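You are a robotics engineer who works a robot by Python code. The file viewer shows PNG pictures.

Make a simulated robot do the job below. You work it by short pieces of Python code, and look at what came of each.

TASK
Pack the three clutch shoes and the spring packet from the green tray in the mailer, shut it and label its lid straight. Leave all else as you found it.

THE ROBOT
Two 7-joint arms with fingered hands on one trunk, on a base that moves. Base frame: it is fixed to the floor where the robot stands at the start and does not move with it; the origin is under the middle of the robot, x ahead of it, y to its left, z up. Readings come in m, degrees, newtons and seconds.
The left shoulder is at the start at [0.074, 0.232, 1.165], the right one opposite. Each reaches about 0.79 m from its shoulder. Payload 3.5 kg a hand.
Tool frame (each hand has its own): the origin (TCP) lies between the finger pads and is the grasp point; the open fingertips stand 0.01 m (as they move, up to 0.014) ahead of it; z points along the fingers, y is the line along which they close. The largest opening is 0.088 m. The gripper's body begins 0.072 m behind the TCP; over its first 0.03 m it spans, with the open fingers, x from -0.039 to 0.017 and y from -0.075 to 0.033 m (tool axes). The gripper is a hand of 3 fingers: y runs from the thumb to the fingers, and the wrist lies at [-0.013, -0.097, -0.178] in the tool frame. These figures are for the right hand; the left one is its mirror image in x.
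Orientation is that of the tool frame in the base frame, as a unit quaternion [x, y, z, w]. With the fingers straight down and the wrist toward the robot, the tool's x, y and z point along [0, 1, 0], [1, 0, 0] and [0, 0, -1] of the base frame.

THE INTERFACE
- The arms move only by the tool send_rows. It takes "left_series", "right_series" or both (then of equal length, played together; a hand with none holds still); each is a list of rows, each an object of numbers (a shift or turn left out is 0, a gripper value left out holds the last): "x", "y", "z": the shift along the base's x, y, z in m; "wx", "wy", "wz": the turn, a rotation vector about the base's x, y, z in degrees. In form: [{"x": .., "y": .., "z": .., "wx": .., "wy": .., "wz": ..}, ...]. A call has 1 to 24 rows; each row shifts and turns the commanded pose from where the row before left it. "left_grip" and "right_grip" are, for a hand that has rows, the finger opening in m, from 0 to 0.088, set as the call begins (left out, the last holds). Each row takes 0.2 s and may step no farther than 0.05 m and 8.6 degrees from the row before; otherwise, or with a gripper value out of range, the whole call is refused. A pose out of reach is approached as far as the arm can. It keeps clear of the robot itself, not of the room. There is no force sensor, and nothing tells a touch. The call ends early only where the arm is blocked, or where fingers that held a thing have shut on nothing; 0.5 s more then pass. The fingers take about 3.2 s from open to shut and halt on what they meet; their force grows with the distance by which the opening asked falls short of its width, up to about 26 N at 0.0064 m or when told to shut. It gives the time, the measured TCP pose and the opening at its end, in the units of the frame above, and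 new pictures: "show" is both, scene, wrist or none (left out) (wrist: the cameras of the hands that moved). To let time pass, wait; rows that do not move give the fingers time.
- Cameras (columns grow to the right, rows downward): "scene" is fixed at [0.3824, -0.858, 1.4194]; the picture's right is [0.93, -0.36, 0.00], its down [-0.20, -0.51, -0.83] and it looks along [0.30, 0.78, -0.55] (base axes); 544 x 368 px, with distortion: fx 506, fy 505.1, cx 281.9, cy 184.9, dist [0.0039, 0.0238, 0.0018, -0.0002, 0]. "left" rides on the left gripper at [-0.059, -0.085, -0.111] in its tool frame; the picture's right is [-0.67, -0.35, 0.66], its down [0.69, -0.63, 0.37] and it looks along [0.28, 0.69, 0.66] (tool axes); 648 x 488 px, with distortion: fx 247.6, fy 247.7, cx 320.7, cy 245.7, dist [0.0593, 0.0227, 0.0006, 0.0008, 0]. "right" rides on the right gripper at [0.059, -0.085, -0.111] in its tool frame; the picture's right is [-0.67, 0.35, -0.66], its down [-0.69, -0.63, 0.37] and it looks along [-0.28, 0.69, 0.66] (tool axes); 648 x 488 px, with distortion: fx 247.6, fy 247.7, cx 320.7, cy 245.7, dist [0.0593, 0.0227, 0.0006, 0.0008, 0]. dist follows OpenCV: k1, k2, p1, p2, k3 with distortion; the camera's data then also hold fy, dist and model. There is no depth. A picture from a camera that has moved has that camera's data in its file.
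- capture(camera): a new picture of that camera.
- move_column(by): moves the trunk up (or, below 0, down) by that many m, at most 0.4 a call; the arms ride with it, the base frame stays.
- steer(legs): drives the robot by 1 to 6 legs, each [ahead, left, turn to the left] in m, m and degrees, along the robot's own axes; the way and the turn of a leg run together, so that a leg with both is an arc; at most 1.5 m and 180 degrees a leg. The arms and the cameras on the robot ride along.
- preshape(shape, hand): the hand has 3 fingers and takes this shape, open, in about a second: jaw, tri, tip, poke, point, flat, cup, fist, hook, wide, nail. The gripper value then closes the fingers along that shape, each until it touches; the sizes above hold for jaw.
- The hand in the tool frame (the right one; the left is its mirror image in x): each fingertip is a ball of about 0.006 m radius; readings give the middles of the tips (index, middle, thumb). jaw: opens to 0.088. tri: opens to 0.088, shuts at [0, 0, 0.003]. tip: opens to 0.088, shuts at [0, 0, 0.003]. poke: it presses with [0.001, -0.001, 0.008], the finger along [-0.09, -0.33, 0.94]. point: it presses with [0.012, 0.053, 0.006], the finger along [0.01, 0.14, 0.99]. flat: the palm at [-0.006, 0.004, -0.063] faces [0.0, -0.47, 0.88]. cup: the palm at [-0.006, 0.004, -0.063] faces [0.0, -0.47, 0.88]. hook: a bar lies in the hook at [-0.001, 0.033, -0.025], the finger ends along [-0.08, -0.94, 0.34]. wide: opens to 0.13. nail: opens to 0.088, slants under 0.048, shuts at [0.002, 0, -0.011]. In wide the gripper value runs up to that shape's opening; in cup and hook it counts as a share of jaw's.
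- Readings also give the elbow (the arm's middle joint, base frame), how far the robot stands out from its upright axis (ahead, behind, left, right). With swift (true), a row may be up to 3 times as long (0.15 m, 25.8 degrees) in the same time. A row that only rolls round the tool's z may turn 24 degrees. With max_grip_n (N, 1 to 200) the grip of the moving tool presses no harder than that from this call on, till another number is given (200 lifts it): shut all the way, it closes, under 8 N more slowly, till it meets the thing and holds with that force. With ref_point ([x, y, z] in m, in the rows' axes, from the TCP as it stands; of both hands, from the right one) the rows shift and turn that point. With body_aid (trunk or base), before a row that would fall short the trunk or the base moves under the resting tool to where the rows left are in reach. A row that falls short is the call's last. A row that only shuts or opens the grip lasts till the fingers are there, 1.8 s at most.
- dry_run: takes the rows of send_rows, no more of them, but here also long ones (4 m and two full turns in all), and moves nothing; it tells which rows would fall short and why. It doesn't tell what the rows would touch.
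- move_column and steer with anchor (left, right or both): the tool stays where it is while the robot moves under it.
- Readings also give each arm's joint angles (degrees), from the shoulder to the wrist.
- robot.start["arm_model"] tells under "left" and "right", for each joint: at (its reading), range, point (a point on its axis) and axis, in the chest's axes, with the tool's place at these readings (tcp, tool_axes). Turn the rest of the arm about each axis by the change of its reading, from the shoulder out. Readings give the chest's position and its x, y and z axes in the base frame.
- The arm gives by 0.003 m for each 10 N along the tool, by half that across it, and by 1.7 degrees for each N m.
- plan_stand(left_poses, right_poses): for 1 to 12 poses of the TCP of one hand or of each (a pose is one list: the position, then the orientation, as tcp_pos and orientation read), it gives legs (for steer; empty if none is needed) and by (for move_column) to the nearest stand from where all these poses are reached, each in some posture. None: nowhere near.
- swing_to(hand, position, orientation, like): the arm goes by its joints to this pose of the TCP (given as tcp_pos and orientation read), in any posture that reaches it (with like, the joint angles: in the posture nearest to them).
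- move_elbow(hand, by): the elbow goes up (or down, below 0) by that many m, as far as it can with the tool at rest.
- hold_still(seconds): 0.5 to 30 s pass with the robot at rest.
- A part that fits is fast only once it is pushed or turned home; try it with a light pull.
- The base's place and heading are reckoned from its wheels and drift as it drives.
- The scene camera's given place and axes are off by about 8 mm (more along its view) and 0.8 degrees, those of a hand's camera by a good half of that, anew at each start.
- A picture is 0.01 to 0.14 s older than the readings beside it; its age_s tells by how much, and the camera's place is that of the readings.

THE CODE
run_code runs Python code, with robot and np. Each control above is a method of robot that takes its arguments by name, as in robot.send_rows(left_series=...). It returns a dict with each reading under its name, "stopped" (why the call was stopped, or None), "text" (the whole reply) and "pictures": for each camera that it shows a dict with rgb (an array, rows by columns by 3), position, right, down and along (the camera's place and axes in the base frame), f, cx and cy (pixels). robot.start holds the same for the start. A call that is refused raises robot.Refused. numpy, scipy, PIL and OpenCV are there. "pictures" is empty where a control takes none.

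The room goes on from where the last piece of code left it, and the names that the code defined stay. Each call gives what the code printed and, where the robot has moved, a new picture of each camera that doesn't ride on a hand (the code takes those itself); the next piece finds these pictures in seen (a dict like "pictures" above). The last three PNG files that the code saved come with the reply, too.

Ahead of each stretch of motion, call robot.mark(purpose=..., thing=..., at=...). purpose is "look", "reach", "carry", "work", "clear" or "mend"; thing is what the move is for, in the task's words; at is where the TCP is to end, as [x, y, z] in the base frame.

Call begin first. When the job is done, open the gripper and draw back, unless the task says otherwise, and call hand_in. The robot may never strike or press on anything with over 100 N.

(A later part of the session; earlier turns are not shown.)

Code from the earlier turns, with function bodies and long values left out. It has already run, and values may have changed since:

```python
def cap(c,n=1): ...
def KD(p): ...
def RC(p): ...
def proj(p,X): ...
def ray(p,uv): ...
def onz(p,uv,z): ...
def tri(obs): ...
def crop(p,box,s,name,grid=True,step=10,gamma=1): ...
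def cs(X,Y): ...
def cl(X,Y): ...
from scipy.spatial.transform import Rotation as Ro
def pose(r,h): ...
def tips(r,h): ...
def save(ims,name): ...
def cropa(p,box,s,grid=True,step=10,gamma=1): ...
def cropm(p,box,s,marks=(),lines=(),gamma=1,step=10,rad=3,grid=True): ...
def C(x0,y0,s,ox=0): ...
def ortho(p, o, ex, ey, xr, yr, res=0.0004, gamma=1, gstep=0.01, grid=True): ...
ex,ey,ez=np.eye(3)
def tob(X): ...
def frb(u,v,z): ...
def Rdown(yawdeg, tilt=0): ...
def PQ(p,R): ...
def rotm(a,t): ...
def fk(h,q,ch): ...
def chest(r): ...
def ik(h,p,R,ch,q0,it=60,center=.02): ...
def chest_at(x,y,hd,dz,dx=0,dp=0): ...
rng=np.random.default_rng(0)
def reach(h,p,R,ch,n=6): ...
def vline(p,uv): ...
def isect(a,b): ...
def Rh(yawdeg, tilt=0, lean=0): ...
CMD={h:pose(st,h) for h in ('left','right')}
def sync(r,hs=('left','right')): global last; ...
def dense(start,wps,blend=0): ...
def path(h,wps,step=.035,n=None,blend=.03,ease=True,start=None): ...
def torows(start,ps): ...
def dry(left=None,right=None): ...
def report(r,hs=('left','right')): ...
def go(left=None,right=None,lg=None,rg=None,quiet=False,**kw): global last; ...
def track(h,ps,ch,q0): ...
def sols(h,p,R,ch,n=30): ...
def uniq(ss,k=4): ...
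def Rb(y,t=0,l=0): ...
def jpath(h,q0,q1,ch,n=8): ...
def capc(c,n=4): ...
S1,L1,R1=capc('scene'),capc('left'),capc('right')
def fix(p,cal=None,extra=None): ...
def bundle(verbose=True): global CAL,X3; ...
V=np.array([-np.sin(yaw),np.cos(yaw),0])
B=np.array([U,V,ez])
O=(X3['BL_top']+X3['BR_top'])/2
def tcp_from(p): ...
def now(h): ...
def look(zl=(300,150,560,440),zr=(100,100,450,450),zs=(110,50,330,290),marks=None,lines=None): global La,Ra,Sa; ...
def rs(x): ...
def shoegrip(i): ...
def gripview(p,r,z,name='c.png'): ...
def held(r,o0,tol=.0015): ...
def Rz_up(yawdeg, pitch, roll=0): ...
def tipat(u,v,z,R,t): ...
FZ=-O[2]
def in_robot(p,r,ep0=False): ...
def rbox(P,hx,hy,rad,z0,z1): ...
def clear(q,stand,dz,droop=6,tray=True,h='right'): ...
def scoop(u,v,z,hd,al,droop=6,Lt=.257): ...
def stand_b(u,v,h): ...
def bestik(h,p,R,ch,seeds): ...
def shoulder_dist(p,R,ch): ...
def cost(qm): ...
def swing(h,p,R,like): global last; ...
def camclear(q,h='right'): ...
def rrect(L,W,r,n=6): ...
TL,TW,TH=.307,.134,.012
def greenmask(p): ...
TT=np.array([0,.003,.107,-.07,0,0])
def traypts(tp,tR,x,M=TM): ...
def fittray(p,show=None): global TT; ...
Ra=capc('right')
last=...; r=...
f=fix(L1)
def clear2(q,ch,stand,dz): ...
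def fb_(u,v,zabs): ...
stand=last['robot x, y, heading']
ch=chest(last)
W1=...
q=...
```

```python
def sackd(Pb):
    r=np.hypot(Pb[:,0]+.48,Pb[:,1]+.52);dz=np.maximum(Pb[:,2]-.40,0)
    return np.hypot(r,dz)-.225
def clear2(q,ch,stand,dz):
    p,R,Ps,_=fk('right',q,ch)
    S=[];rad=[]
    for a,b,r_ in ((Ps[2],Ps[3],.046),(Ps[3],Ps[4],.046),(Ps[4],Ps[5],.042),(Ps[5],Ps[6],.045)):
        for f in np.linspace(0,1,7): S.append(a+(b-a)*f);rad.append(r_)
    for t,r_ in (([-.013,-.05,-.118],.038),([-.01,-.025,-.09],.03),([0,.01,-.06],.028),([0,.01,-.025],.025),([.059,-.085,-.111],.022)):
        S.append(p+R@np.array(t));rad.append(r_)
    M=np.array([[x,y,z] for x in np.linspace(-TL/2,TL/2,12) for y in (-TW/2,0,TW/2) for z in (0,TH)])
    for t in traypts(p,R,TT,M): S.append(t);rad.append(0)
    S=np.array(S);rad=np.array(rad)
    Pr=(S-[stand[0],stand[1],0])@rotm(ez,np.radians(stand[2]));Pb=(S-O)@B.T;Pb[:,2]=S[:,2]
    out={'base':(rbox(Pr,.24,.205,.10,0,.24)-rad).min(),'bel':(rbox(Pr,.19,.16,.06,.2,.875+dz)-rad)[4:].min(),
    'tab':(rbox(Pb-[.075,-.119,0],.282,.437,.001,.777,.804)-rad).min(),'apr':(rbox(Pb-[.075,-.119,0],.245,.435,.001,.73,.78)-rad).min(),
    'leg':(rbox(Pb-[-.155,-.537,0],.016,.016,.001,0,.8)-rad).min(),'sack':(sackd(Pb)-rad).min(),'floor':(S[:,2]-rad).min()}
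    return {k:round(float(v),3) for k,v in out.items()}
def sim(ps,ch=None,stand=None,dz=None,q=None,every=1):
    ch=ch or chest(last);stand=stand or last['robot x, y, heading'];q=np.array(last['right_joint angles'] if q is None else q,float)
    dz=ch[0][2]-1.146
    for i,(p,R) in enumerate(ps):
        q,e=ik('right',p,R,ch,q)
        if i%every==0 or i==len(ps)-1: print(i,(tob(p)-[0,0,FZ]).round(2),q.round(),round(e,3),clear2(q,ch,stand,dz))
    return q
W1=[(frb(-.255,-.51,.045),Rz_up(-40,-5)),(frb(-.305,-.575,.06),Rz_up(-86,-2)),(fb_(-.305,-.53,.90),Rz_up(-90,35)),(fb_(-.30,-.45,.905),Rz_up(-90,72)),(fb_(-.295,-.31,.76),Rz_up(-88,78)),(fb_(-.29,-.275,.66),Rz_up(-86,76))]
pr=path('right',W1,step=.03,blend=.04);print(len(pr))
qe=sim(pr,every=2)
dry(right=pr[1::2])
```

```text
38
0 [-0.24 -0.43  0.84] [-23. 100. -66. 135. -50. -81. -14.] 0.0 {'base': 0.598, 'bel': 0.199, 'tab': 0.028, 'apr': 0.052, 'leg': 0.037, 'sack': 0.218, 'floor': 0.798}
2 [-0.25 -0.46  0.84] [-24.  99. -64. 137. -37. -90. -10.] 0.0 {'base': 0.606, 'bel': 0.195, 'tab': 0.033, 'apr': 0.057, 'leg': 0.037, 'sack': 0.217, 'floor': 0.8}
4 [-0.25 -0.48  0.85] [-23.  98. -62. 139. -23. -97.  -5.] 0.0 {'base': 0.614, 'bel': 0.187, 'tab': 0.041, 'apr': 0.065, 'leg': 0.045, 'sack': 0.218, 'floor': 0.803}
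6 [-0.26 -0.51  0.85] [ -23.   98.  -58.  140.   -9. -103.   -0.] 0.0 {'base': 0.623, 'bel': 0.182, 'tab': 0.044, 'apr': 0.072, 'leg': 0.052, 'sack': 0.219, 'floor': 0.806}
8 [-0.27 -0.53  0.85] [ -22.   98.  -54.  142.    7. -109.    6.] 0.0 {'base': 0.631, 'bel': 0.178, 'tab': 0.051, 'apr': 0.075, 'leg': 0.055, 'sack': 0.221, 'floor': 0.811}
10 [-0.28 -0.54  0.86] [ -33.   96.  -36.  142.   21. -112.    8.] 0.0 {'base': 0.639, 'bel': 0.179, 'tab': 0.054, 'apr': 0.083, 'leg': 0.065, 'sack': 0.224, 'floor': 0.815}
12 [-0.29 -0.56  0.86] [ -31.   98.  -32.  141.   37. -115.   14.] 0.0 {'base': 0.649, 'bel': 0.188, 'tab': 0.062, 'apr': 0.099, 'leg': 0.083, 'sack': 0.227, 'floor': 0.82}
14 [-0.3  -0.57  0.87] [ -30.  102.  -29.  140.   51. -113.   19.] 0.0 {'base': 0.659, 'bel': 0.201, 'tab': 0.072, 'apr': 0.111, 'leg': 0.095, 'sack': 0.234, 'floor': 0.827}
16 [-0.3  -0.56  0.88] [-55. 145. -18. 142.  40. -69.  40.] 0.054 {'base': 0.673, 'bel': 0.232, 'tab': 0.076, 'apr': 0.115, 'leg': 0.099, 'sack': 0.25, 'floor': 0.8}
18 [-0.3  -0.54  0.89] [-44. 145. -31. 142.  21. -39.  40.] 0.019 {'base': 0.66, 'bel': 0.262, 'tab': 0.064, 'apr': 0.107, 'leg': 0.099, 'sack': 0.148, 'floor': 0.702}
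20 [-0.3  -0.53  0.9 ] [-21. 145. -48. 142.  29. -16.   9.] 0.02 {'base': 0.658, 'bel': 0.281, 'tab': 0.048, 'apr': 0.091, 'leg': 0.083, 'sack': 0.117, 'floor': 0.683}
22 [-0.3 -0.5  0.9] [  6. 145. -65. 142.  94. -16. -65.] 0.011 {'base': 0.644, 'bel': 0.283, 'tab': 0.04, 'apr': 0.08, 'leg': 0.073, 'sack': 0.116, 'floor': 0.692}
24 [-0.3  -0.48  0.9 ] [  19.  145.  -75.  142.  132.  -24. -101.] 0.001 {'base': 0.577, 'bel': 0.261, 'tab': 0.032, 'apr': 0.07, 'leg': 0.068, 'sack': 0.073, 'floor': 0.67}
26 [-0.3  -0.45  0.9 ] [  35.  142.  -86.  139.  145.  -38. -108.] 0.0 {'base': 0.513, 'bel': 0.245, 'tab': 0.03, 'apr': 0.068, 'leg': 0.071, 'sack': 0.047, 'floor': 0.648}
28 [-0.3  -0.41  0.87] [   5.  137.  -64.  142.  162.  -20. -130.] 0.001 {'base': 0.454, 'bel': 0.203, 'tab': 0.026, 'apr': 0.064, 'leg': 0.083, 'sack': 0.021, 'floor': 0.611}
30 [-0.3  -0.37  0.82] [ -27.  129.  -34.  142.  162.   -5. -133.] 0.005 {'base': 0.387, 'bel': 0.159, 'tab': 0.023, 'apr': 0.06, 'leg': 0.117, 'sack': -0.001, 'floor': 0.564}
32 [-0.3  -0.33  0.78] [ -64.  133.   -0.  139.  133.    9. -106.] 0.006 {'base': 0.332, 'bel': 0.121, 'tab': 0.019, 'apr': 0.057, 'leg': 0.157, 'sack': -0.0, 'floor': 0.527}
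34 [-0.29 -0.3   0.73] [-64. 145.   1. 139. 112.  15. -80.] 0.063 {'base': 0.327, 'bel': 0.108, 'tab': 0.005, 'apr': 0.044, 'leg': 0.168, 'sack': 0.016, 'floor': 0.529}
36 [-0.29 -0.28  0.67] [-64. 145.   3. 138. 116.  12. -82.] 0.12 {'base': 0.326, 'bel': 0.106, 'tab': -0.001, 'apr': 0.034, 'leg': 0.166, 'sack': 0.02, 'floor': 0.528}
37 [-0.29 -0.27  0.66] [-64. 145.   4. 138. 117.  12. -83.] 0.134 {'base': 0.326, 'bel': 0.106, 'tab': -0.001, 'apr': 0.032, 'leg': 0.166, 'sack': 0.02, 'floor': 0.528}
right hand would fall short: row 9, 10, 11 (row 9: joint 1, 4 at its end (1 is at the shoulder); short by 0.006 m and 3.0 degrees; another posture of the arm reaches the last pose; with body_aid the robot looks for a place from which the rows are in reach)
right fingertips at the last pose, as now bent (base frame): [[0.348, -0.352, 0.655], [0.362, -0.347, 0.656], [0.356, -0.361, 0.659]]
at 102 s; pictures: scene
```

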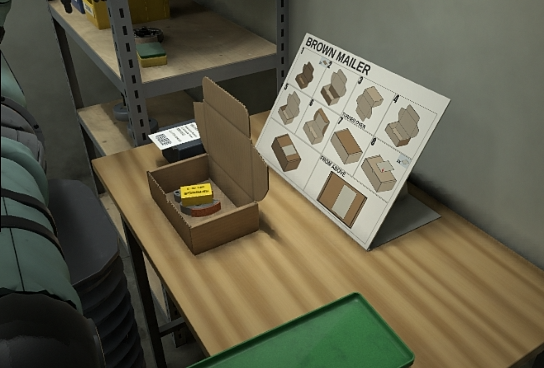

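```python
DZ=.17
chU=(ch[0]+ez*DZ,ch[1])
W1=[(fb_(-.26,-.47,.97),Rz_up(-40,0)),(fb_(-.30,-.48,.93),Rz_up(-82,15)),(fb_(-.30,-.37,.90),Rz_up(-88,50)),(fb_(-.30,-.28,.87),Rz_up(-88,76)),(fb_(-.295,-.255,.76),Rz_up(-86,80)),(fb_(-.28,-.25,.62),Rz_up(-82,80))]
pr=path('right',W1,step=.03,blend=.04,start=(CMD['right'][0]+ez*DZ,CMD['right'][1]));print(len(pr))
qe=sim(pr,ch=chU,every=2)
```

```text
34
0 [-0.24 -0.43  1.01] [-23.  99. -66. 135. -50. -81. -15.] 0.0 {'base': 0.755, 'bel': 0.195, 'tab': 0.174, 'apr': 0.21, 'leg': 0.199, 'sack': 0.373, 'floor': 0.964}
2 [-0.25 -0.44  0.99] [-23.  95. -64. 137. -37. -87. -15.] 0.0 {'base': 0.746, 'bel': 0.18, 'tab': 0.166, 'apr': 0.201, 'leg': 0.183, 'sack': 0.362, 'floor': 0.954}
4 [-0.25 -0.46  0.98] [-22.  90. -61. 137. -23. -94. -14.] 0.0 {'base': 0.736, 'bel': 0.159, 'tab': 0.156, 'apr': 0.187, 'leg': 0.171, 'sack': 0.351, 'floor': 0.943}
6 [-0.26 -0.47  0.97] [ -22.   85.  -57.  137.   -9. -101.  -12.] 0.0 {'base': 0.727, 'bel': 0.141, 'tab': 0.148, 'apr': 0.175, 'leg': 0.158, 'sack': 0.341, 'floor': 0.933}
8 [-0.27 -0.47  0.96] [ -22.   81.  -51.  138.    4. -105.   -9.] 0.0 {'base': 0.719, 'bel': 0.13, 'tab': 0.134, 'apr': 0.158, 'leg': 0.141, 'sack': 0.334, 'floor': 0.916}
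10 [-0.28 -0.48  0.95] [ -22.   78.  -46.  138.   17. -109.   -6.] 0.0 {'base': 0.712, 'bel': 0.124, 'tab': 0.118, 'apr': 0.142, 'leg': 0.122, 'sack': 0.328, 'floor': 0.887}
12 [-0.29 -0.48  0.94] [ -22.   75.  -40.  137.   30. -112.   -2.] 0.0 {'base': 0.705, 'bel': 0.124, 'tab': 0.104, 'apr': 0.128, 'leg': 0.11, 'sack': 0.303, 'floor': 0.86}
14 [-0.3  -0.47  0.93] [ -21.   73.  -36.  137.   42. -113.    2.] 0.0 {'base': 0.698, 'bel': 0.125, 'tab': 0.084, 'apr': 0.116, 'leg': 0.101, 'sack': 0.263, 'floor': 0.828}
16 [-0.3  -0.44  0.92] [ -20.   76.  -35.  140.   47. -102.   -1.] 0.0 {'base': 0.687, 'bel': 0.128, 'tab': 0.034, 'apr': 0.074, 'leg': 0.064, 'sack': 0.189, 'floor': 0.773}
18 [-0.3  -0.4   0.91] [-19.  77. -35. 141.  51. -90.  -5.] 0.0 {'base': 0.608, 'bel': 0.13, 'tab': 0.025, 'apr': 0.061, 'leg': 0.06, 'sack': 0.121, 'floor': 0.721}
20 [-0.3  -0.36  0.9 ] [-18.  78. -35. 140.  54. -77. -11.] 0.0 {'base': 0.527, 'bel': 0.125, 'tab': 0.028, 'apr': 0.066, 'leg': 0.069, 'sack': 0.075, 'floor': 0.678}
22 [-0.3  -0.32  0.88] [-17.  76. -36. 138.  57. -65. -20.] 0.0 {'base': 0.451, 'bel': 0.097, 'tab': 0.028, 'apr': 0.066, 'leg': 0.121, 'sack': 0.063, 'floor': 0.64}
24 [-0.3  -0.28  0.86] [-15.  73. -40. 132.  63. -52. -34.] 0.0 {'base': 0.386, 'bel': 0.072, 'tab': 0.027, 'apr': 0.065, 'leg': 0.197, 'sack': 0.075, 'floor': 0.604}
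26 [-0.3  -0.27  0.81] [-10.  64. -45. 122.  63. -50. -41.] 0.0 {'base': 0.328, 'bel': 0.057, 'tab': 0.023, 'apr': 0.061, 'leg': 0.223, 'sack': 0.06, 'floor': 0.552}
28 [-0.29 -0.26  0.75] [ -6.  57. -51. 108.  66. -44. -52.] 0.0 {'base': 0.266, 'bel': 0.048, 'tab': 0.017, 'apr': 0.055, 'leg': 0.222, 'sack': 0.047, 'floor': 0.493}
30 [-0.29 -0.25  0.69] [ -0.  49. -55.  92.  70. -39. -64.] 0.0 {'base': 0.209, 'bel': 0.046, 'tab': 0.027, 'apr': 0.048, 'leg': 0.198, 'sack': 0.036, 'floor': 0.434}
32 [-0.28 -0.25  0.63] [  5.  40. -59.  72.  82. -34. -83.] 0.0 {'base': 0.152, 'bel': 0.044, 'tab': 0.009, 'apr': 0.048, 'leg': 0.183, 'sack': 0.036, 'floor': 0.373}
33 [-0.28 -0.25  0.62] [  6.  37. -59.  68.  85. -34. -88.] 0.0 {'base': 0.141, 'bel': 0.044, 'tab': 0.007, 'apr': 0.045, 'leg': 0.182, 'sack': 0.037, 'floor': 0.361}
at 102 s; pictures: none, as the robot has not moved
```

```python
robot.mark(purpose='mend',thing='clutch shoe',at=fb_(-.18,-.2,.25).tolist())
def resync(r):
    global last;last=r
    for h in ('left','right'):
        p,R=pose(r,h);p2,R2_=now(h);CMD[h]=((p+p2)/2,R)
r=robot.move_column(by=DZ);resync(r);report(r);print(r['chest position'],r['chest axes'],r['trunk travel left (down, up)'])
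fittray(capc('right',1))
W1=[(fb_(-.26,-.47,.97),Rz_up(-40,0)),(fb_(-.305,-.48,.93),Rz_up(-82,15)),(fb_(-.305,-.37,.90),Rz_up(-88,50)),(fb_(-.305,-.28,.87),Rz_up(-88,74)),(fb_(-.30,-.255,.76),Rz_up(-86,78))]
pr=path('right',W1,step=.03,blend=.04);print(len(pr))
qe=sim(pr,every=3);dry(right=pr[1::2])
```

```text
t 105.2 stopped None
left [0.3797 0.1805 1.3396] box [-158.5  247.1  535.3] err mm [-1.4  0.  -0.5] deg [0. 0. 0.] open 0.0878 q [7.1, 82.4, 35.1, 129.0, 153.7, -84.6, 9.2] elbow [0.1009, 0.4209, 1.3]
right [ 0.4303 -0.4938  1.0085] box [-243.1 -423.8  204.2] err mm [-0.4 -0.7  0.4] deg [0. 0. 0.] open 0.003 q [-32.6, 98.9, -53.4, 134.1, -51.3, -67.8, -21.9] elbow [0.2478, -0.6539, 1.3458]
[0.1308, -0.1272, 1.3177] [[0.98, 0.1987, -0.0114], [-0.1987, 0.9801, 0.0003], [0.0112, 0.0019, 0.9999]] [-0.394, 0.061]
tray in tool: near end [ -3.7  -2.3 -48.3] tip [ 11.3  22.2 257.4] rot deg [-4.49  2.93  3.18] rms 0.78
29
0 [-0.24 -0.43  1.  ] [-31.  97. -54. 134. -47. -69. -23.] 0.0 {'base': 0.754, 'bel': 0.196, 'tab': 0.174, 'apr': 0.21, 'leg': 0.198, 'sack': 0.371, 'floor': 0.963}
3 [-0.25 -0.45  0.99] [-30.  89. -52. 136. -26. -80. -26.] 0.0 {'base': 0.741, 'bel': 0.169, 'tab': 0.161, 'apr': 0.194, 'leg': 0.176, 'sack': 0.355, 'floor': 0.948}
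6 [-0.26 -0.47  0.97] [-28.  80. -47. 135.  -6. -93. -25.] 0.0 {'base': 0.727, 'bel': 0.142, 'tab': 0.148, 'apr': 0.176, 'leg': 0.158, 'sack': 0.341, 'floor': 0.933}
9 [-0.28 -0.47  0.95] [ -28.   73.  -40.  135.   14. -103.  -21.] 0.0 {'base': 0.716, 'bel': 0.126, 'tab': 0.126, 'apr': 0.15, 'leg': 0.131, 'sack': 0.331, 'floor': 0.902}
12 [-0.29 -0.48  0.94] [ -28.   66.  -32.  134.   32. -112.  -16.] 0.0 {'base': 0.706, 'bel': 0.124, 'tab': 0.105, 'apr': 0.13, 'leg': 0.112, 'sack': 0.303, 'floor': 0.861}
15 [-0.3  -0.46  0.92] [ -27.   63.  -26.  134.   48. -113.  -12.] 0.0 {'base': 0.694, 'bel': 0.127, 'tab': 0.062, 'apr': 0.1, 'leg': 0.086, 'sack': 0.226, 'floor': 0.8}
18 [-0.31 -0.4   0.91] [ -25.   64.  -25.  136.   59. -102.  -16.] 0.0 {'base': 0.611, 'bel': 0.129, 'tab': 0.03, 'apr': 0.067, 'leg': 0.066, 'sack': 0.121, 'floor': 0.723}
21 [-0.31 -0.34  0.89] [-24.  63. -25. 134.  66. -87. -24.] 0.0 {'base': 0.489, 'bel': 0.112, 'tab': 0.033, 'apr': 0.071, 'leg': 0.091, 'sack': 0.062, 'floor': 0.658}
24 [-0.3  -0.28  0.86] [-22.  58. -29. 127.  72. -72. -39.] 0.0 {'base': 0.383, 'bel': 0.067, 'tab': 0.032, 'apr': 0.07, 'leg': 0.194, 'sack': 0.067, 'floor': 0.599}
27 [-0.3  -0.26  0.77] [-17.  47. -36. 109.  69. -64. -53.] 0.0 {'base': 0.289, 'bel': 0.047, 'tab': 0.024, 'apr': 0.062, 'leg': 0.229, 'sack': 0.043, 'floor': 0.513}
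28 [-0.3  -0.25  0.76] [-16.  46. -37. 106.  69. -62. -55.] 0.0 {'base': 0.276, 'bel': 0.045, 'tab': 0.023, 'apr': 0.061, 'leg': 0.233, 'sack': 0.041, 'floor': 0.501}
every row is in reach
right fingertips at the last pose, as now bent (base frame): [[0.336, -0.336, 0.769], [0.35, -0.332, 0.77], [0.344, -0.346, 0.772]]
at 105 s; pictures: scene
```

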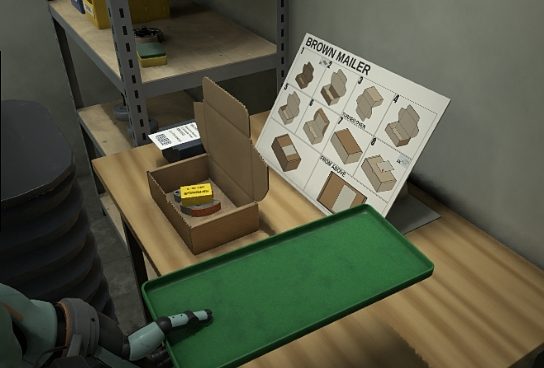

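```python
def chk():
    print(last['right_fingertips']);fittray(capc('right',1));print(clear2(np.array(last['right_joint angles']),chest(last),last['robot x, y, heading'],chest(last)[0][2]-1.146))
r=go(right=pr[:7]);chk()
assert TT[2]<.109
r=go(right=pr[7:17]);chk()
look((0,0,648,488),(0,0,648,488),None)
```

```text
t 107.7 stopped None
right [ 0.4243 -0.5394  0.9719] box [-258.1 -467.3  167.6] err mm [2.3 0.5 0.9] deg [0.1 0.1 0. ] open 0.0033 q [-31.6, 79.4, -43.2, 135.9, -6.8, -91.6, -27.7] elbow [0.2012, -0.653, 1.2588]
[[0.0054, 0.008, 0.0026], [-0.0083, 0.009, 0.0029], [-0.0006, -0.0048, 0.0024]]
tray in tool: near end [ -2.4  -1.7 -48.4] tip [  6.8  21.6 257.6] rot deg [-4.36  1.72  0.11] rms 0.77
{'base': 0.73, 'bel': 0.142, 'tab': 0.151, 'apr': 0.175, 'leg': 0.161, 'sack': 0.344, 'floor': 0.936}
t 110.2 stopped None
right [ 0.3744 -0.5177  0.9199] box [-302.7 -436.1  115.6] err mm [2.1 1.3 1.6] deg [-0.1  0.2 -0. ] open 0.0033 q [-29.8, 56.4, -19.6, 134.9, 50.2, -113.2, -19.0] elbow [0.1607, -0.6078, 1.1666]
[[0.0054, 0.008, 0.0026], [-0.0083, 0.009, 0.0029], [-0.0006, -0.0048, 0.0024]]
tray in tool: near end [ -2.3  -1.8 -48.5] tip [  5.6  19.7 257.6] rot deg [-4.02  1.44 -0.72] rms 0.71
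{'base': 0.69, 'bel': 0.127, 'tab': 0.035, 'apr': 0.075, 'leg': 0.064, 'sack': 0.201, 'floor': 0.78}
at 110 s; pictures: scene, a.png, b.png
```

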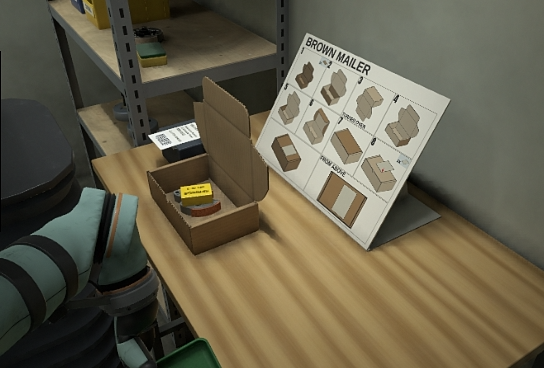

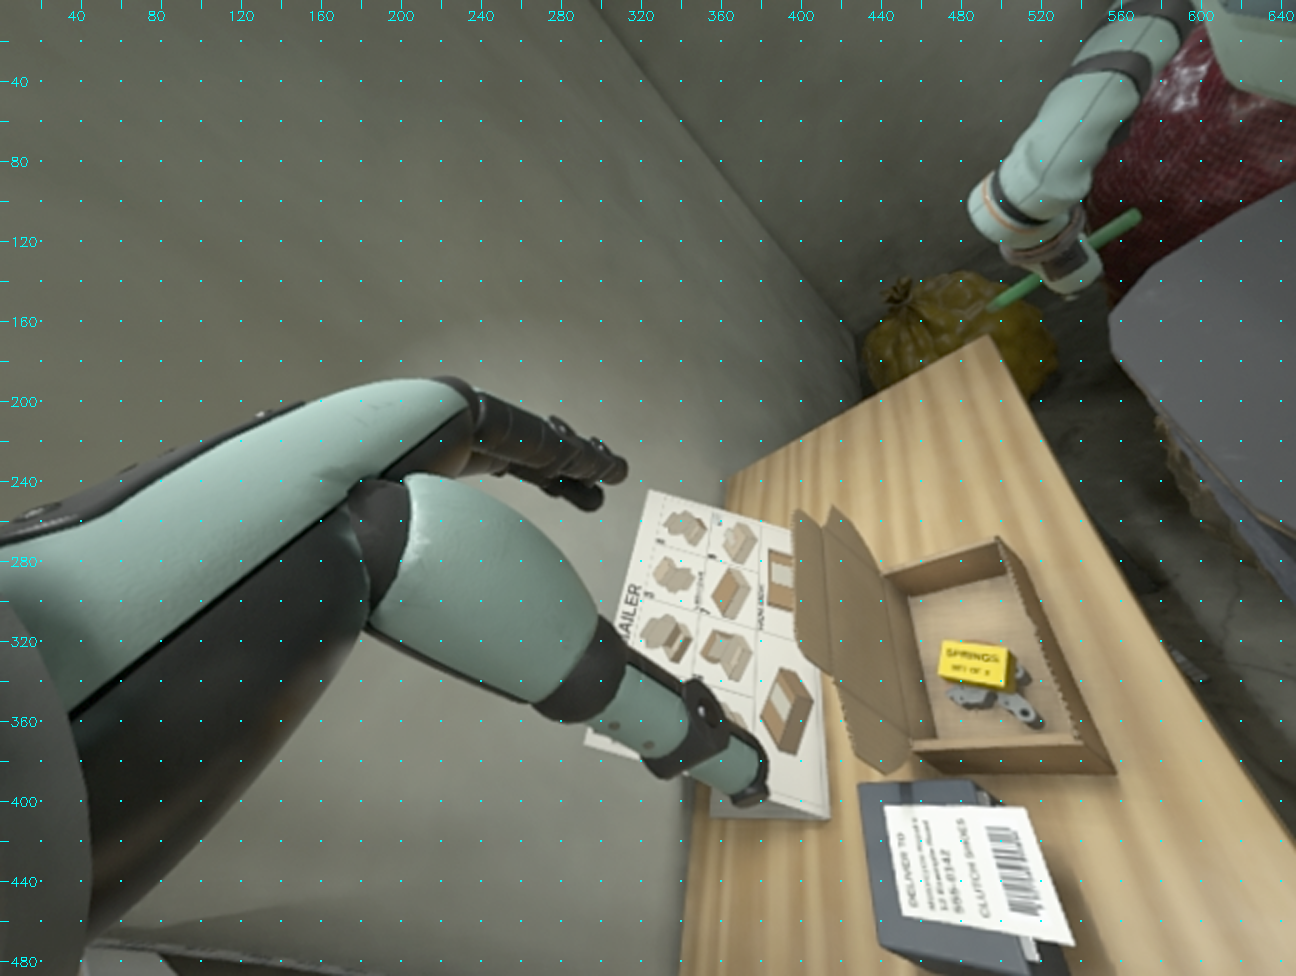

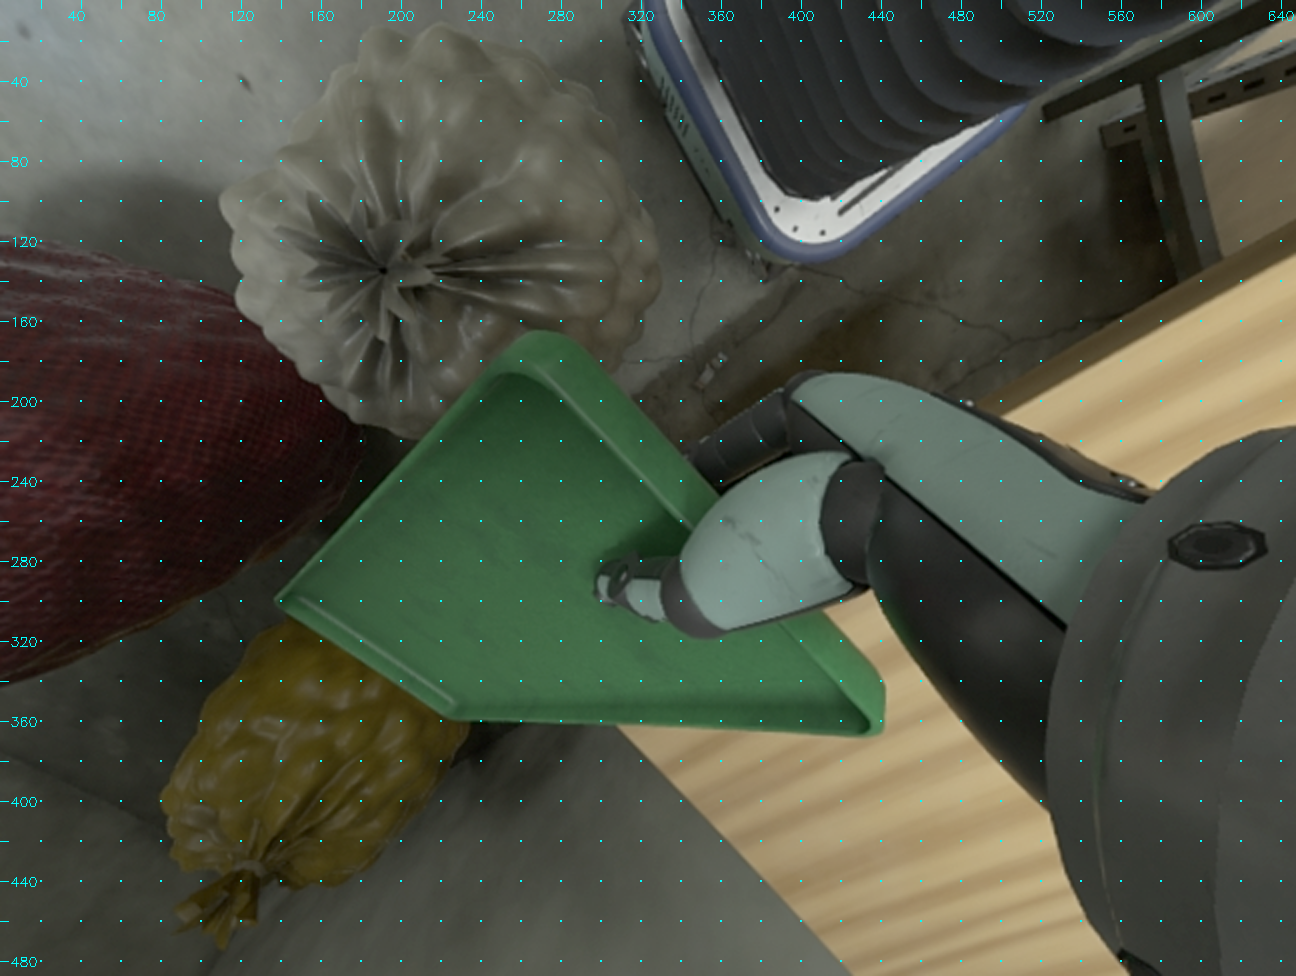

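```python
X,e=tri([(fix(L1),(503,153)),(fix(Ra),(193,135))]);print('knot',(tob(X)-[0,0,FZ]).round(3),e)
print([[tob(onz(fix(Ra),uv,z)).round(2)[:2].tolist() for z in (.15,.3)] for uv in [(260,25),(300,62),(327,118),(330,143),(308,185)]])
r=go(right=pr[17:24]);chk()
assert TT[2]<.109
r=go(right=pr[24:]);chk()
look(None,(0,0,648,488),None)
```

```text
knot [-0.492 -0.542  0.593] [array([-0.9,  0.8]), array([-1.8, -1.7])]
[[[-0.68, -0.34], [-0.63, -0.35]], [[-0.56, -0.3], [-0.53, -0.31]], [[-0.4, -0.32], [-0.39, -0.33]], [[-0.33, -0.35], [-0.34, -0.36]], [[-0.27, -0.49], [-0.29, -0.47]]]
t 112.6 stopped None
right [ 0.3459 -0.3799  0.8738] box [-303.2 -295.4   69.5] err mm [1.6 0.6 1.2] deg [-0.2  0.1  0. ] open 0.0022 q [-28.6, 49.1, -17.2, 130.6, 73.2, -88.3, -37.7] elbow [0.1539, -0.5885, 1.1377]
[[0.0058, 0.0075, 0.0038], [-0.0092, 0.0087, 0.0029], [0.0003, -0.0052, 0.002]]
tray in tool: near end [ -2.1  -0.1 -48.3] tip [  7.7  11.4 258.3] rot deg [-2.18  1.8  -1.63] rms 0.8
{'base': 0.423, 'bel': 0.079, 'tab': 0.03, 'apr': 0.067, 'leg': 0.156, 'sack': 0.065, 'floor': 0.627}
t 114.1 stopped None
right [ 0.3431 -0.3396  0.7609] box [-297.9 -255.4  -43.4] err mm [2.1 0.1 0.9] deg [0.2 0.2 0.1] open 0.0025 q [-22.9, 35.7, -24.3, 105.7, 69.5, -74.0, -60.8] elbow [0.1536, -0.5315, 1.0847]
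[[0.0058, 0.0075, 0.0038], [-0.0092, 0.0087, 0.0029], [0.0003, -0.0052, 0.002]]
tray in tool: near end [ -2.8  -0.9 -49.6] tip [ 11.1   7.6 257. ] rot deg [-1.67  2.55 -3.24] rms 0.91
{'base': 0.284, 'bel': 0.045, 'tab': 0.024, 'apr': 0.061, 'leg': 0.227, 'sack': 0.029, 'floor': 0.507}
at 114 s; pictures: scene, b.png
```

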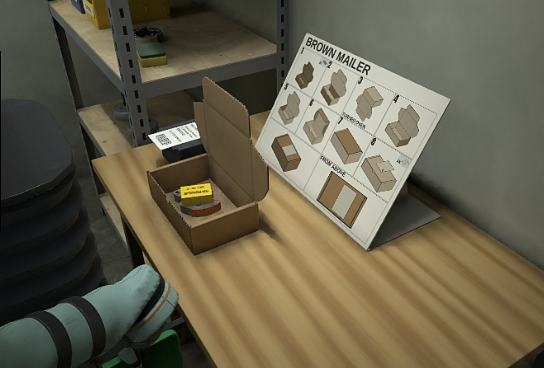

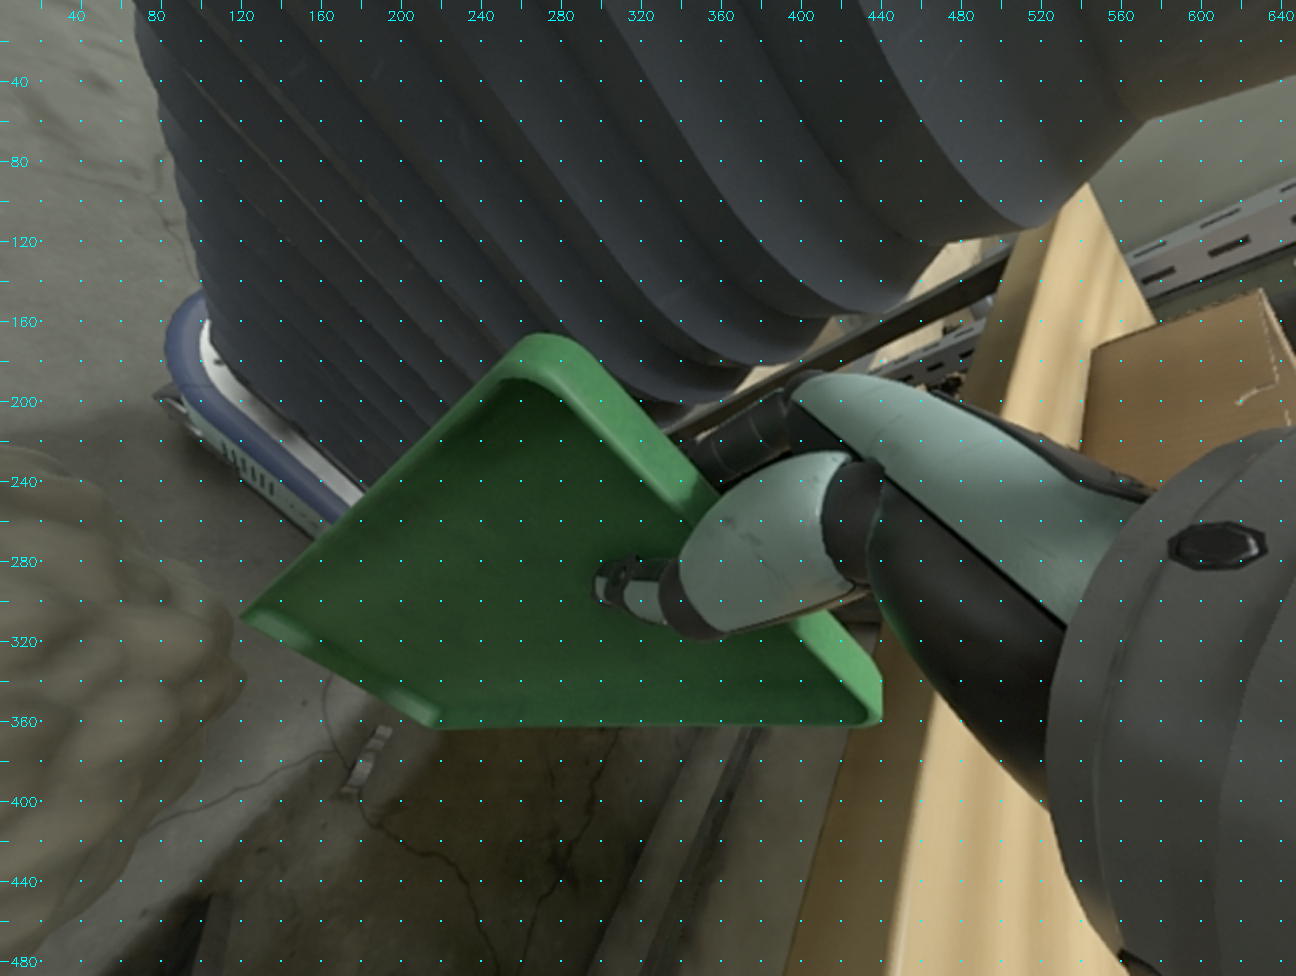

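```python
def col(by):
    r=robot.move_column(by=by);resync(r);report(r);print(r['chest position'],tob(r['chest position']).round(3),'pitch',np.degrees(np.arcsin(-r['chest axes'][0][2])).round(1),r['trunk travel left (down, up)']);return r
r=col(-.17);chk()
assert not r['stopped']
r=col(-.11);chk()
look((0,0,648,488),(0,0,648,488),None)
```

```text
t 116.7 stopped None
left [0.3806 0.181  1.1735] box [-157.6  247.4  369.2] err mm [-0.5 -0.4  0.3] deg [0. 0. 0.] open 0.0878 q [3.1, 80.3, 52.9, 133.7, 158.6, -88.4, 14.8] elbow [0.12, 0.4237, 1.1143]
right [ 0.3424 -0.3395  0.5923] box [-298.6 -255.1 -212. ] err mm [-1.3 -0.5  0.1] deg [0. 0. 0.] open 0.0023 q [-6.4, 58.0, -51.1, 111.8, 60.7, -46.1, -45.0] elbow [0.2676, -0.5918, 0.9674]
[0.1711, -0.1176, 1.1476] [-0.422 -0.004  0.343] pitch 8.1 [-0.224, 0.231]
[[0.0059, 0.0053, 0.003], [-0.0102, 0.0078, 0.0026], [0.0003, -0.0052, 0.002]]
tray in tool: near end [ -2.3  -1.6 -49.9] tip [  9.5   8.3 256.7] rot deg [-1.89  2.17 -2.52] rms 0.91
{'base': 0.137, 'bel': 0.044, 'tab': 0.03, 'apr': 0.067, 'leg': 0.176, 'sack': 0.005, 'floor': 0.339}
t 118.6 stopped None
left [0.3992 0.1844 1.0435] box [-138.7  247.   239.2] err mm [-1.  -0.2  0.5] deg [0. 0. 0.] open 0.0878 q [2.8, 78.8, 65.6, 136.2, 163.8, -92.0, 20.0] elbow [0.1533, 0.4299, 0.9792]
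right [ 0.3434 -0.3392  0.4828] box [-297.5 -255.  -321.5] err mm [-0.8 -0.5 -0.1] deg [0. 0. 0.] open 0.0023 q [2.8, 66.7, -62.1, 119.0, 41.4, -35.8, -27.5] elbow [0.3365, -0.5989, 0.8738]
[0.2182, -0.1084, 1.0261] [-0.374 -0.004  0.222] pitch 17.5 [-0.114, 0.341]
[[0.0059, 0.0053, 0.003], [-0.0102, 0.0078, 0.0026], [0.0003, -0.0052, 0.002]]
tray in tool: near end [ -2.3  -2.5 -49.9] tip [ 10.2  10.  256.6] rot deg [-2.37  2.29 -2.52] rms 0.87
{'base': 0.091, 'bel': 0.045, 'tab': 0.067, 'apr': 0.079, 'leg': 0.128, 'sack': 0.005, 'floor': 0.229}
at 119 s; pictures: scene, a.png, b.png
```

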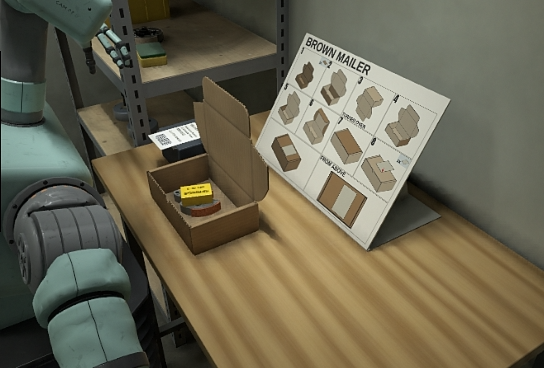

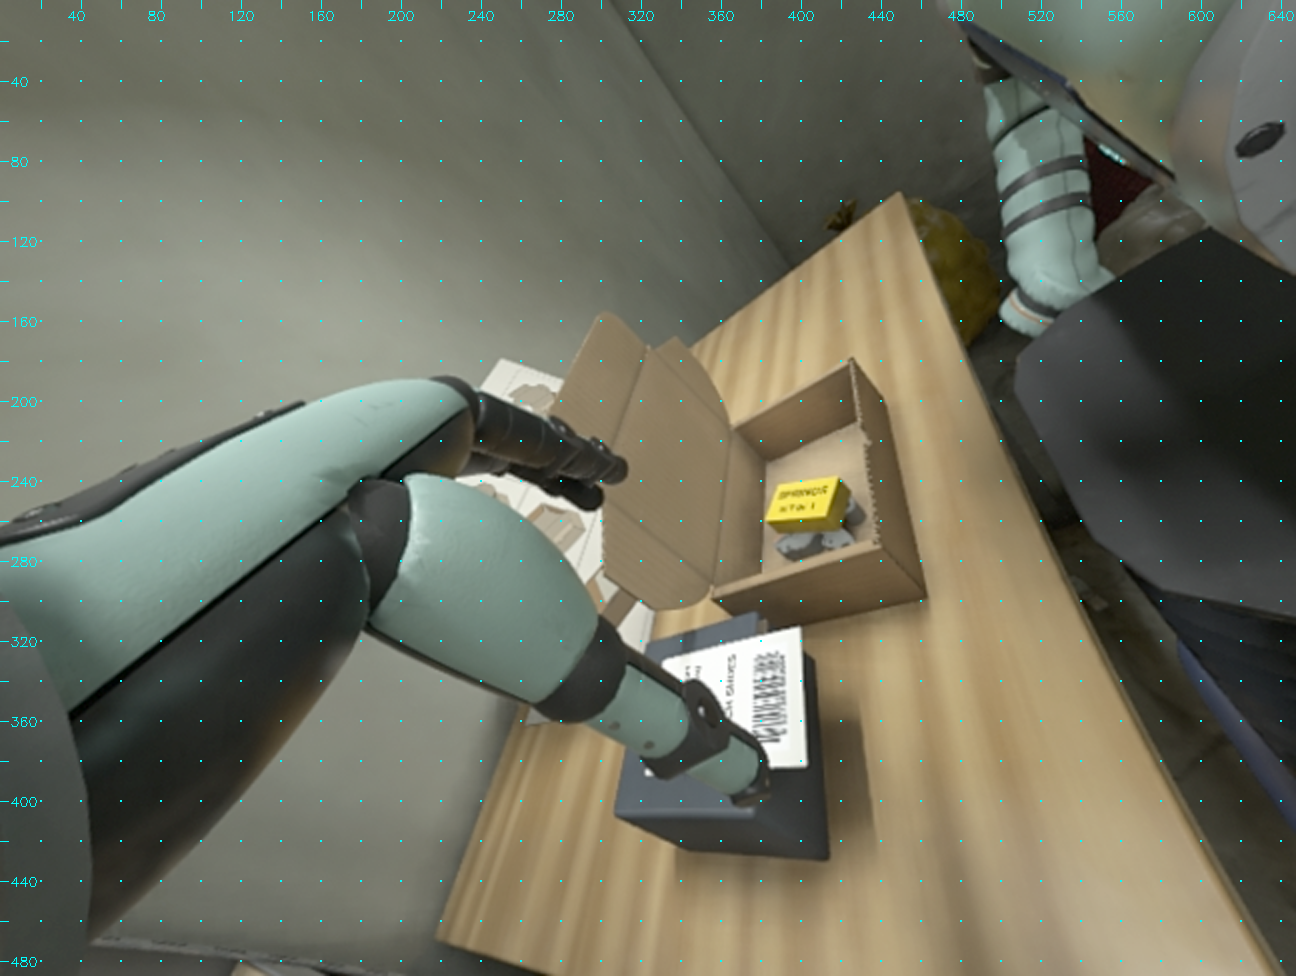

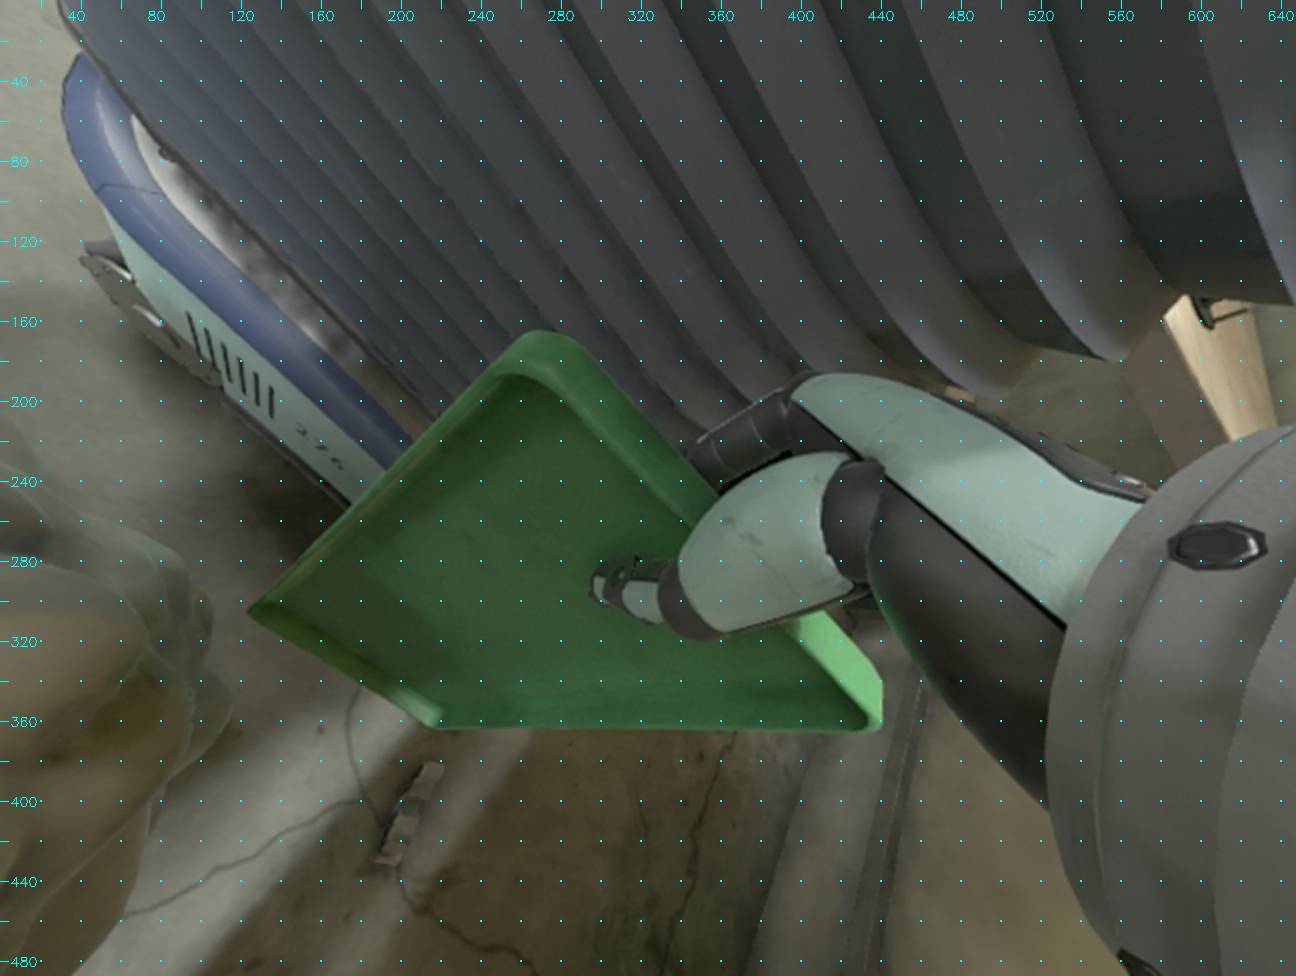

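```python
ch=chest(last)
hip=ch[0]-ch[1][:,2]*.30
Rp_=Ro.from_rotvec(V*np.radians(9.8)).as_matrix()
chF=(hip-ez*.114+Rp_@(ch[0]-hip),Rp_@ch[1]);print(tob(chF[0]))
Lw2=(frb(-.21,.27,.36),Rb(-50,12))
pl=path('left',[Lw2],n=7)
q=np.array(last['left_joint angles'])
for p,R in pl:
    q,e=ik('left',p,R,ch,q);Ps=fk('left',q,ch)[2];print(q.round(),round(e,4),tob(Ps[5]).round(2),tob(Ps[3]).round(2))
q,e=ik('left',Lw2[0]-ez*.114,Lw2[1],chF,q);Ps=fk('left',q,chF)[2];print('low',q.round(),round(e,4),tob(Ps[5]).round(2),tob(Ps[3]).round(2))
pr=path('right',[(fb_(-.21,-.24,.43),Rz_up(-82,76))],n=7)
q=sim(pr,every=2);sim([(pr[-1][0]-ez*.114,pr[-1][1])],ch=chF,q=q)
dry(pl,pr)
X=frb(-.33,-.3,0)
for z in (.03,.06,.09,.12):
    print(z,robot.plan_stand(right_poses=[PQ([X[0],X[1],z],Rh(-90,-30))])['text'].replace('\n',' '))
```

```text
[-0.32692021 -0.00392274  0.08828236]
[ -1.  82.  70. 136. 162. -88.  20.] 0.01 [-0.19  0.38  0.39] [-0.34  0.54  0.2 ]
[ -8.  85.  80. 136. 162. -86.  22.] 0.0206 [-0.21  0.38  0.41] [-0.35  0.54  0.22]
[ -0.  87.  79. 136. 162. -92.  33.] 0.0314 [-0.22  0.37  0.42] [-0.33  0.54  0.22]
[ -5.  90.  88. 135. 162. -93.  37.] 0.0418 [-0.24  0.36  0.44] [-0.34  0.54  0.24]
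[-15.  93. 100. 133. 162. -93.  40.] 0.0523 [-0.25  0.35  0.46] [-0.35  0.54  0.26]
[-46.  94. 131. 131. 162. -91.  39.] 0.065 [-0.27  0.34  0.49] [-0.37  0.53  0.3 ]
[-47. 100. 134. 129. 162. -99.  46.] 0.0742 [-0.26  0.32  0.5 ] [-0.35  0.52  0.32]
low [-39.  93. 145. 130. 162. -91.  47.] 0.104 [-0.27  0.34  0.36] [-0.33  0.53  0.16]
0 [-0.29 -0.25  0.48] [  6.  66. -63. 117.  44. -36. -29.] 0.0 {'base': 0.089, 'bel': 0.044, 'tab': 0.058, 'apr': 0.071, 'leg': 0.118, 'sack': 0.011, 'floor': 0.221}
2 [-0.26 -0.25  0.46] [ 12.  63. -66. 112.  49. -37. -32.] 0.0 {'base': 0.087, 'bel': 0.045, 'tab': 0.041, 'apr': 0.054, 'leg': 0.099, 'sack': 0.028, 'floor': 0.205}
4 [-0.23 -0.24  0.44] [ 18.  59. -68. 106.  55. -38. -35.] 0.0 {'base': 0.089, 'bel': 0.052, 'tab': 0.019, 'apr': 0.035, 'leg': 0.083, 'sack': 0.047, 'floor': 0.188}
6 [-0.21 -0.24  0.43] [ 22.  57. -69. 101.  58. -39. -38.] 0.0 {'base': 0.087, 'bel': 0.06, 'tab': 0.006, 'apr': 0.023, 'leg': 0.074, 'sack': 0.063, 'floor': 0.175}
0 [-0.21 -0.24  0.32] [ 20.  61. -62. 112.  49. -41. -31.] 0.0 {'base': 0.064, 'bel': 0.06, 'tab': 0.028, 'apr': 0.06, 'leg': 0.059, 'sack': 0.063, 'floor': 0.061}
left hand would fall short: row 1, 2, 3, 4, 5, 6, 7 (row 1: joint 5 at its end (1 is at the shoulder); short by 0.011 m and 1.0 degrees; another posture of the arm reaches the last pose; with body_aid the robot looks for a place from which the rows are in reach)
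left fingertips at the last pose, as now bent (base frame): [[0.36, 0.159, 1.171], [0.37, 0.169, 1.17], [0.287, 0.223, 1.151]]
right fingertips at the last pose, as now bent (base frame): [[0.417, -0.305, 0.424], [0.432, -0.298, 0.423], [0.426, -0.313, 0.428]]
0.03 legs: None by: None
0.06 legs: None by: None
0.09 legs: None by: None
0.12 legs: [[0.0, 0.0, -15.0]] by: -0.1
at 119 s; pictures: scene
```

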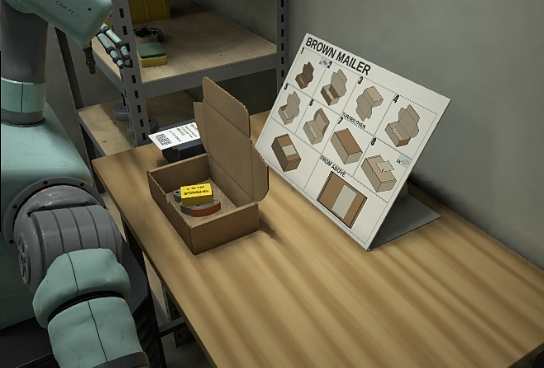

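```python
q0=np.array(last['left_joint angles']);best=None
for i in range(1500):
    q=q0+rng.uniform([-25,-10,-25,-35,-45,-20,-30],[25,30,35,0,0,30,30])
    p,R,Ps,_=fk('left',q,ch);tb=tob(p);wb=tob(Ps[5])
    if tb[2]<.33 or tb[0]>-.17 or wb[0]>-.21 or tb[1]<.27 or tb[0]<-.27: continue
    q2,e=ik('left',p-ez*.114,R,chF,q,it=20)
    if e>3e-4 or q2[4]>150 or q2[3]>134: continue
    c=np.abs(q-q0).sum()
    if best is None or c<best[0]:best=(c,q,q2,p,R)
c,q,q2,p,R=best;print(q.round(),q2.round(),tob(p).round(3),tob(fk('left',q,ch)[2][5]).round(2),(B@R).T.round(2))
Lw2=(p,R);pl=path('left',[Lw2],n=7)
pr=path('right',[(fb_(-.25,-.245,.45),Rz_up(-84,77))],n=7)
dry(pl,pr)
```

```text
[  9.  78. 100. 132. 140. -71.  22.] [ 10.  84. 118. 127. 146. -80.  30.] [-0.183  0.292  0.447] [-0.34  0.42  0.43] [[ 0.51  0.75  0.41]
 [ 0.11 -0.53  0.84]
 [ 0.85 -0.39 -0.36]]
every row is in reach
left fingertips at the last pose, as now bent (base frame): [[0.358, 0.191, 1.288], [0.364, 0.202, 1.294], [0.337, 0.244, 1.207]]
right fingertips at the last pose, as now bent (base frame): [[0.379, -0.317, 0.444], [0.394, -0.311, 0.444], [0.387, -0.326, 0.448]]
at 119 s; pictures: scene
```

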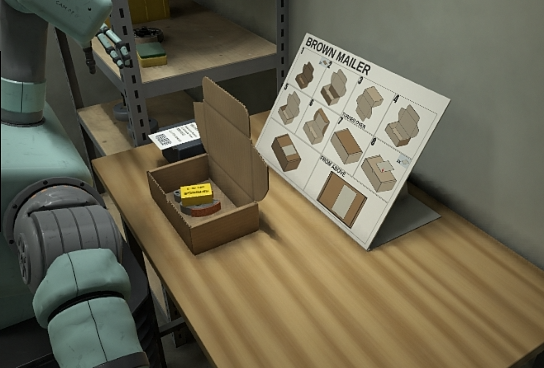

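```python
r=go(pl,pr);chk()
r=col(-.06);chk()
look((0,0,648,488),None,(0,100,300,368))
```

```text
Traceback (most recent call last):
  File "code74", line 2, in <module>
    r=go(pl,pr);chk()
  File "code11", line 58, in go
    r=robot.send_rows(**k);last=r
Refused: row 2 steps farther than a row can; nothing moved
at 119 s; pictures: scene
```

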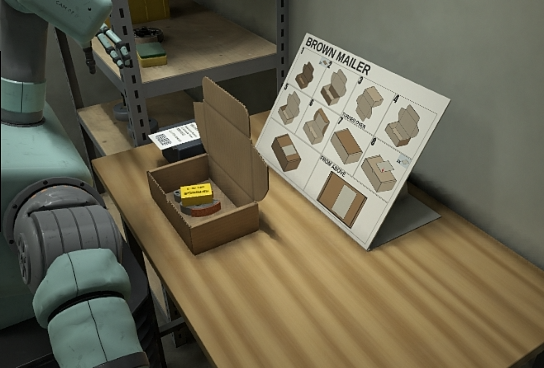

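```python
pl=path('left',[Lw2],n=11);pr=path('right',[(fb_(-.25,-.245,.45),Rz_up(-84,77))],n=11)
r=go(pl,pr);chk()
r=col(-.06);chk()
look((0,0,648,488),None,(0,100,300,368))
```

```text
t 121.3 stopped None
left [0.3484 0.2215 1.2496] box [-181.1  293.5  445.3] err mm [ 2.   2.2 -2. ] deg [-0.   0.3 -0.3] open 0.0878 q [19.0, 78.5, 95.4, 131.8, 140.4, -78.7, 27.0] elbow [0.1809, 0.4345, 0.9767]
right [ 0.3872 -0.3209  0.4486] box [-251.  -245.8 -355.7] err mm [-0.8 -1.  -1.4] deg [-0.1  0.3  0.1] open 0.0023 q [13.6, 60.8, -66.4, 109.5, 49.9, -37.5, -32.2] elbow [0.3708, -0.5729, 0.8396]
[[0.0059, 0.0053, 0.003], [-0.0102, 0.0078, 0.0026], [0.0003, -0.0052, 0.002]]
tray in tool: near end [ -2.5  -1.4 -48.9] tip [ 10.8   9.2 257.6] rot deg [-2.03  2.44 -2.14] rms 1.04
{'base': 0.084, 'bel': 0.043, 'tab': 0.037, 'apr': 0.052, 'leg': 0.096, 'sack': 0.034, 'floor': 0.195}
t 122.6 stopped None
left [0.3463 0.2196 1.1903] box [-183.5  292.   386. ] err mm [-0.7 -0.6 -0.6] deg [0. 0. 0.] open 0.0878 q [16.3, 83.4, 109.8, 128.0, 144.7, -81.6, 30.4] elbow [0.1971, 0.4398, 0.9236]
right [ 0.3866 -0.3215  0.39  ] box [-251.7 -246.3 -414.3] err mm [-1.2 -1.  -0.3] deg [0. 0. 0.] open 0.0023 q [17.0, 65.5, -68.6, 116.0, 39.1, -36.1, -21.6] elbow [0.4035, -0.5828, 0.7797]
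[0.2507, -0.1021, 0.9526] [-0.341 -0.004  0.148] pitch 24.2 [-0.054, 0.401]
[[0.0059, 0.0053, 0.003], [-0.0102, 0.0078, 0.0026], [0.0003, -0.0052, 0.002]]
tray in tool: near end [ -2.1  -1.5 -49. ] tip [  9.5   9.2 257.6] rot deg [-2.05  2.13 -2.27] rms 0.92
{'base': 0.073, 'bel': 0.044, 'tab': 0.032, 'apr': 0.057, 'leg': 0.072, 'sack': 0.033, 'floor': 0.136}
at 123 s; pictures: scene, a.png, c.png
```

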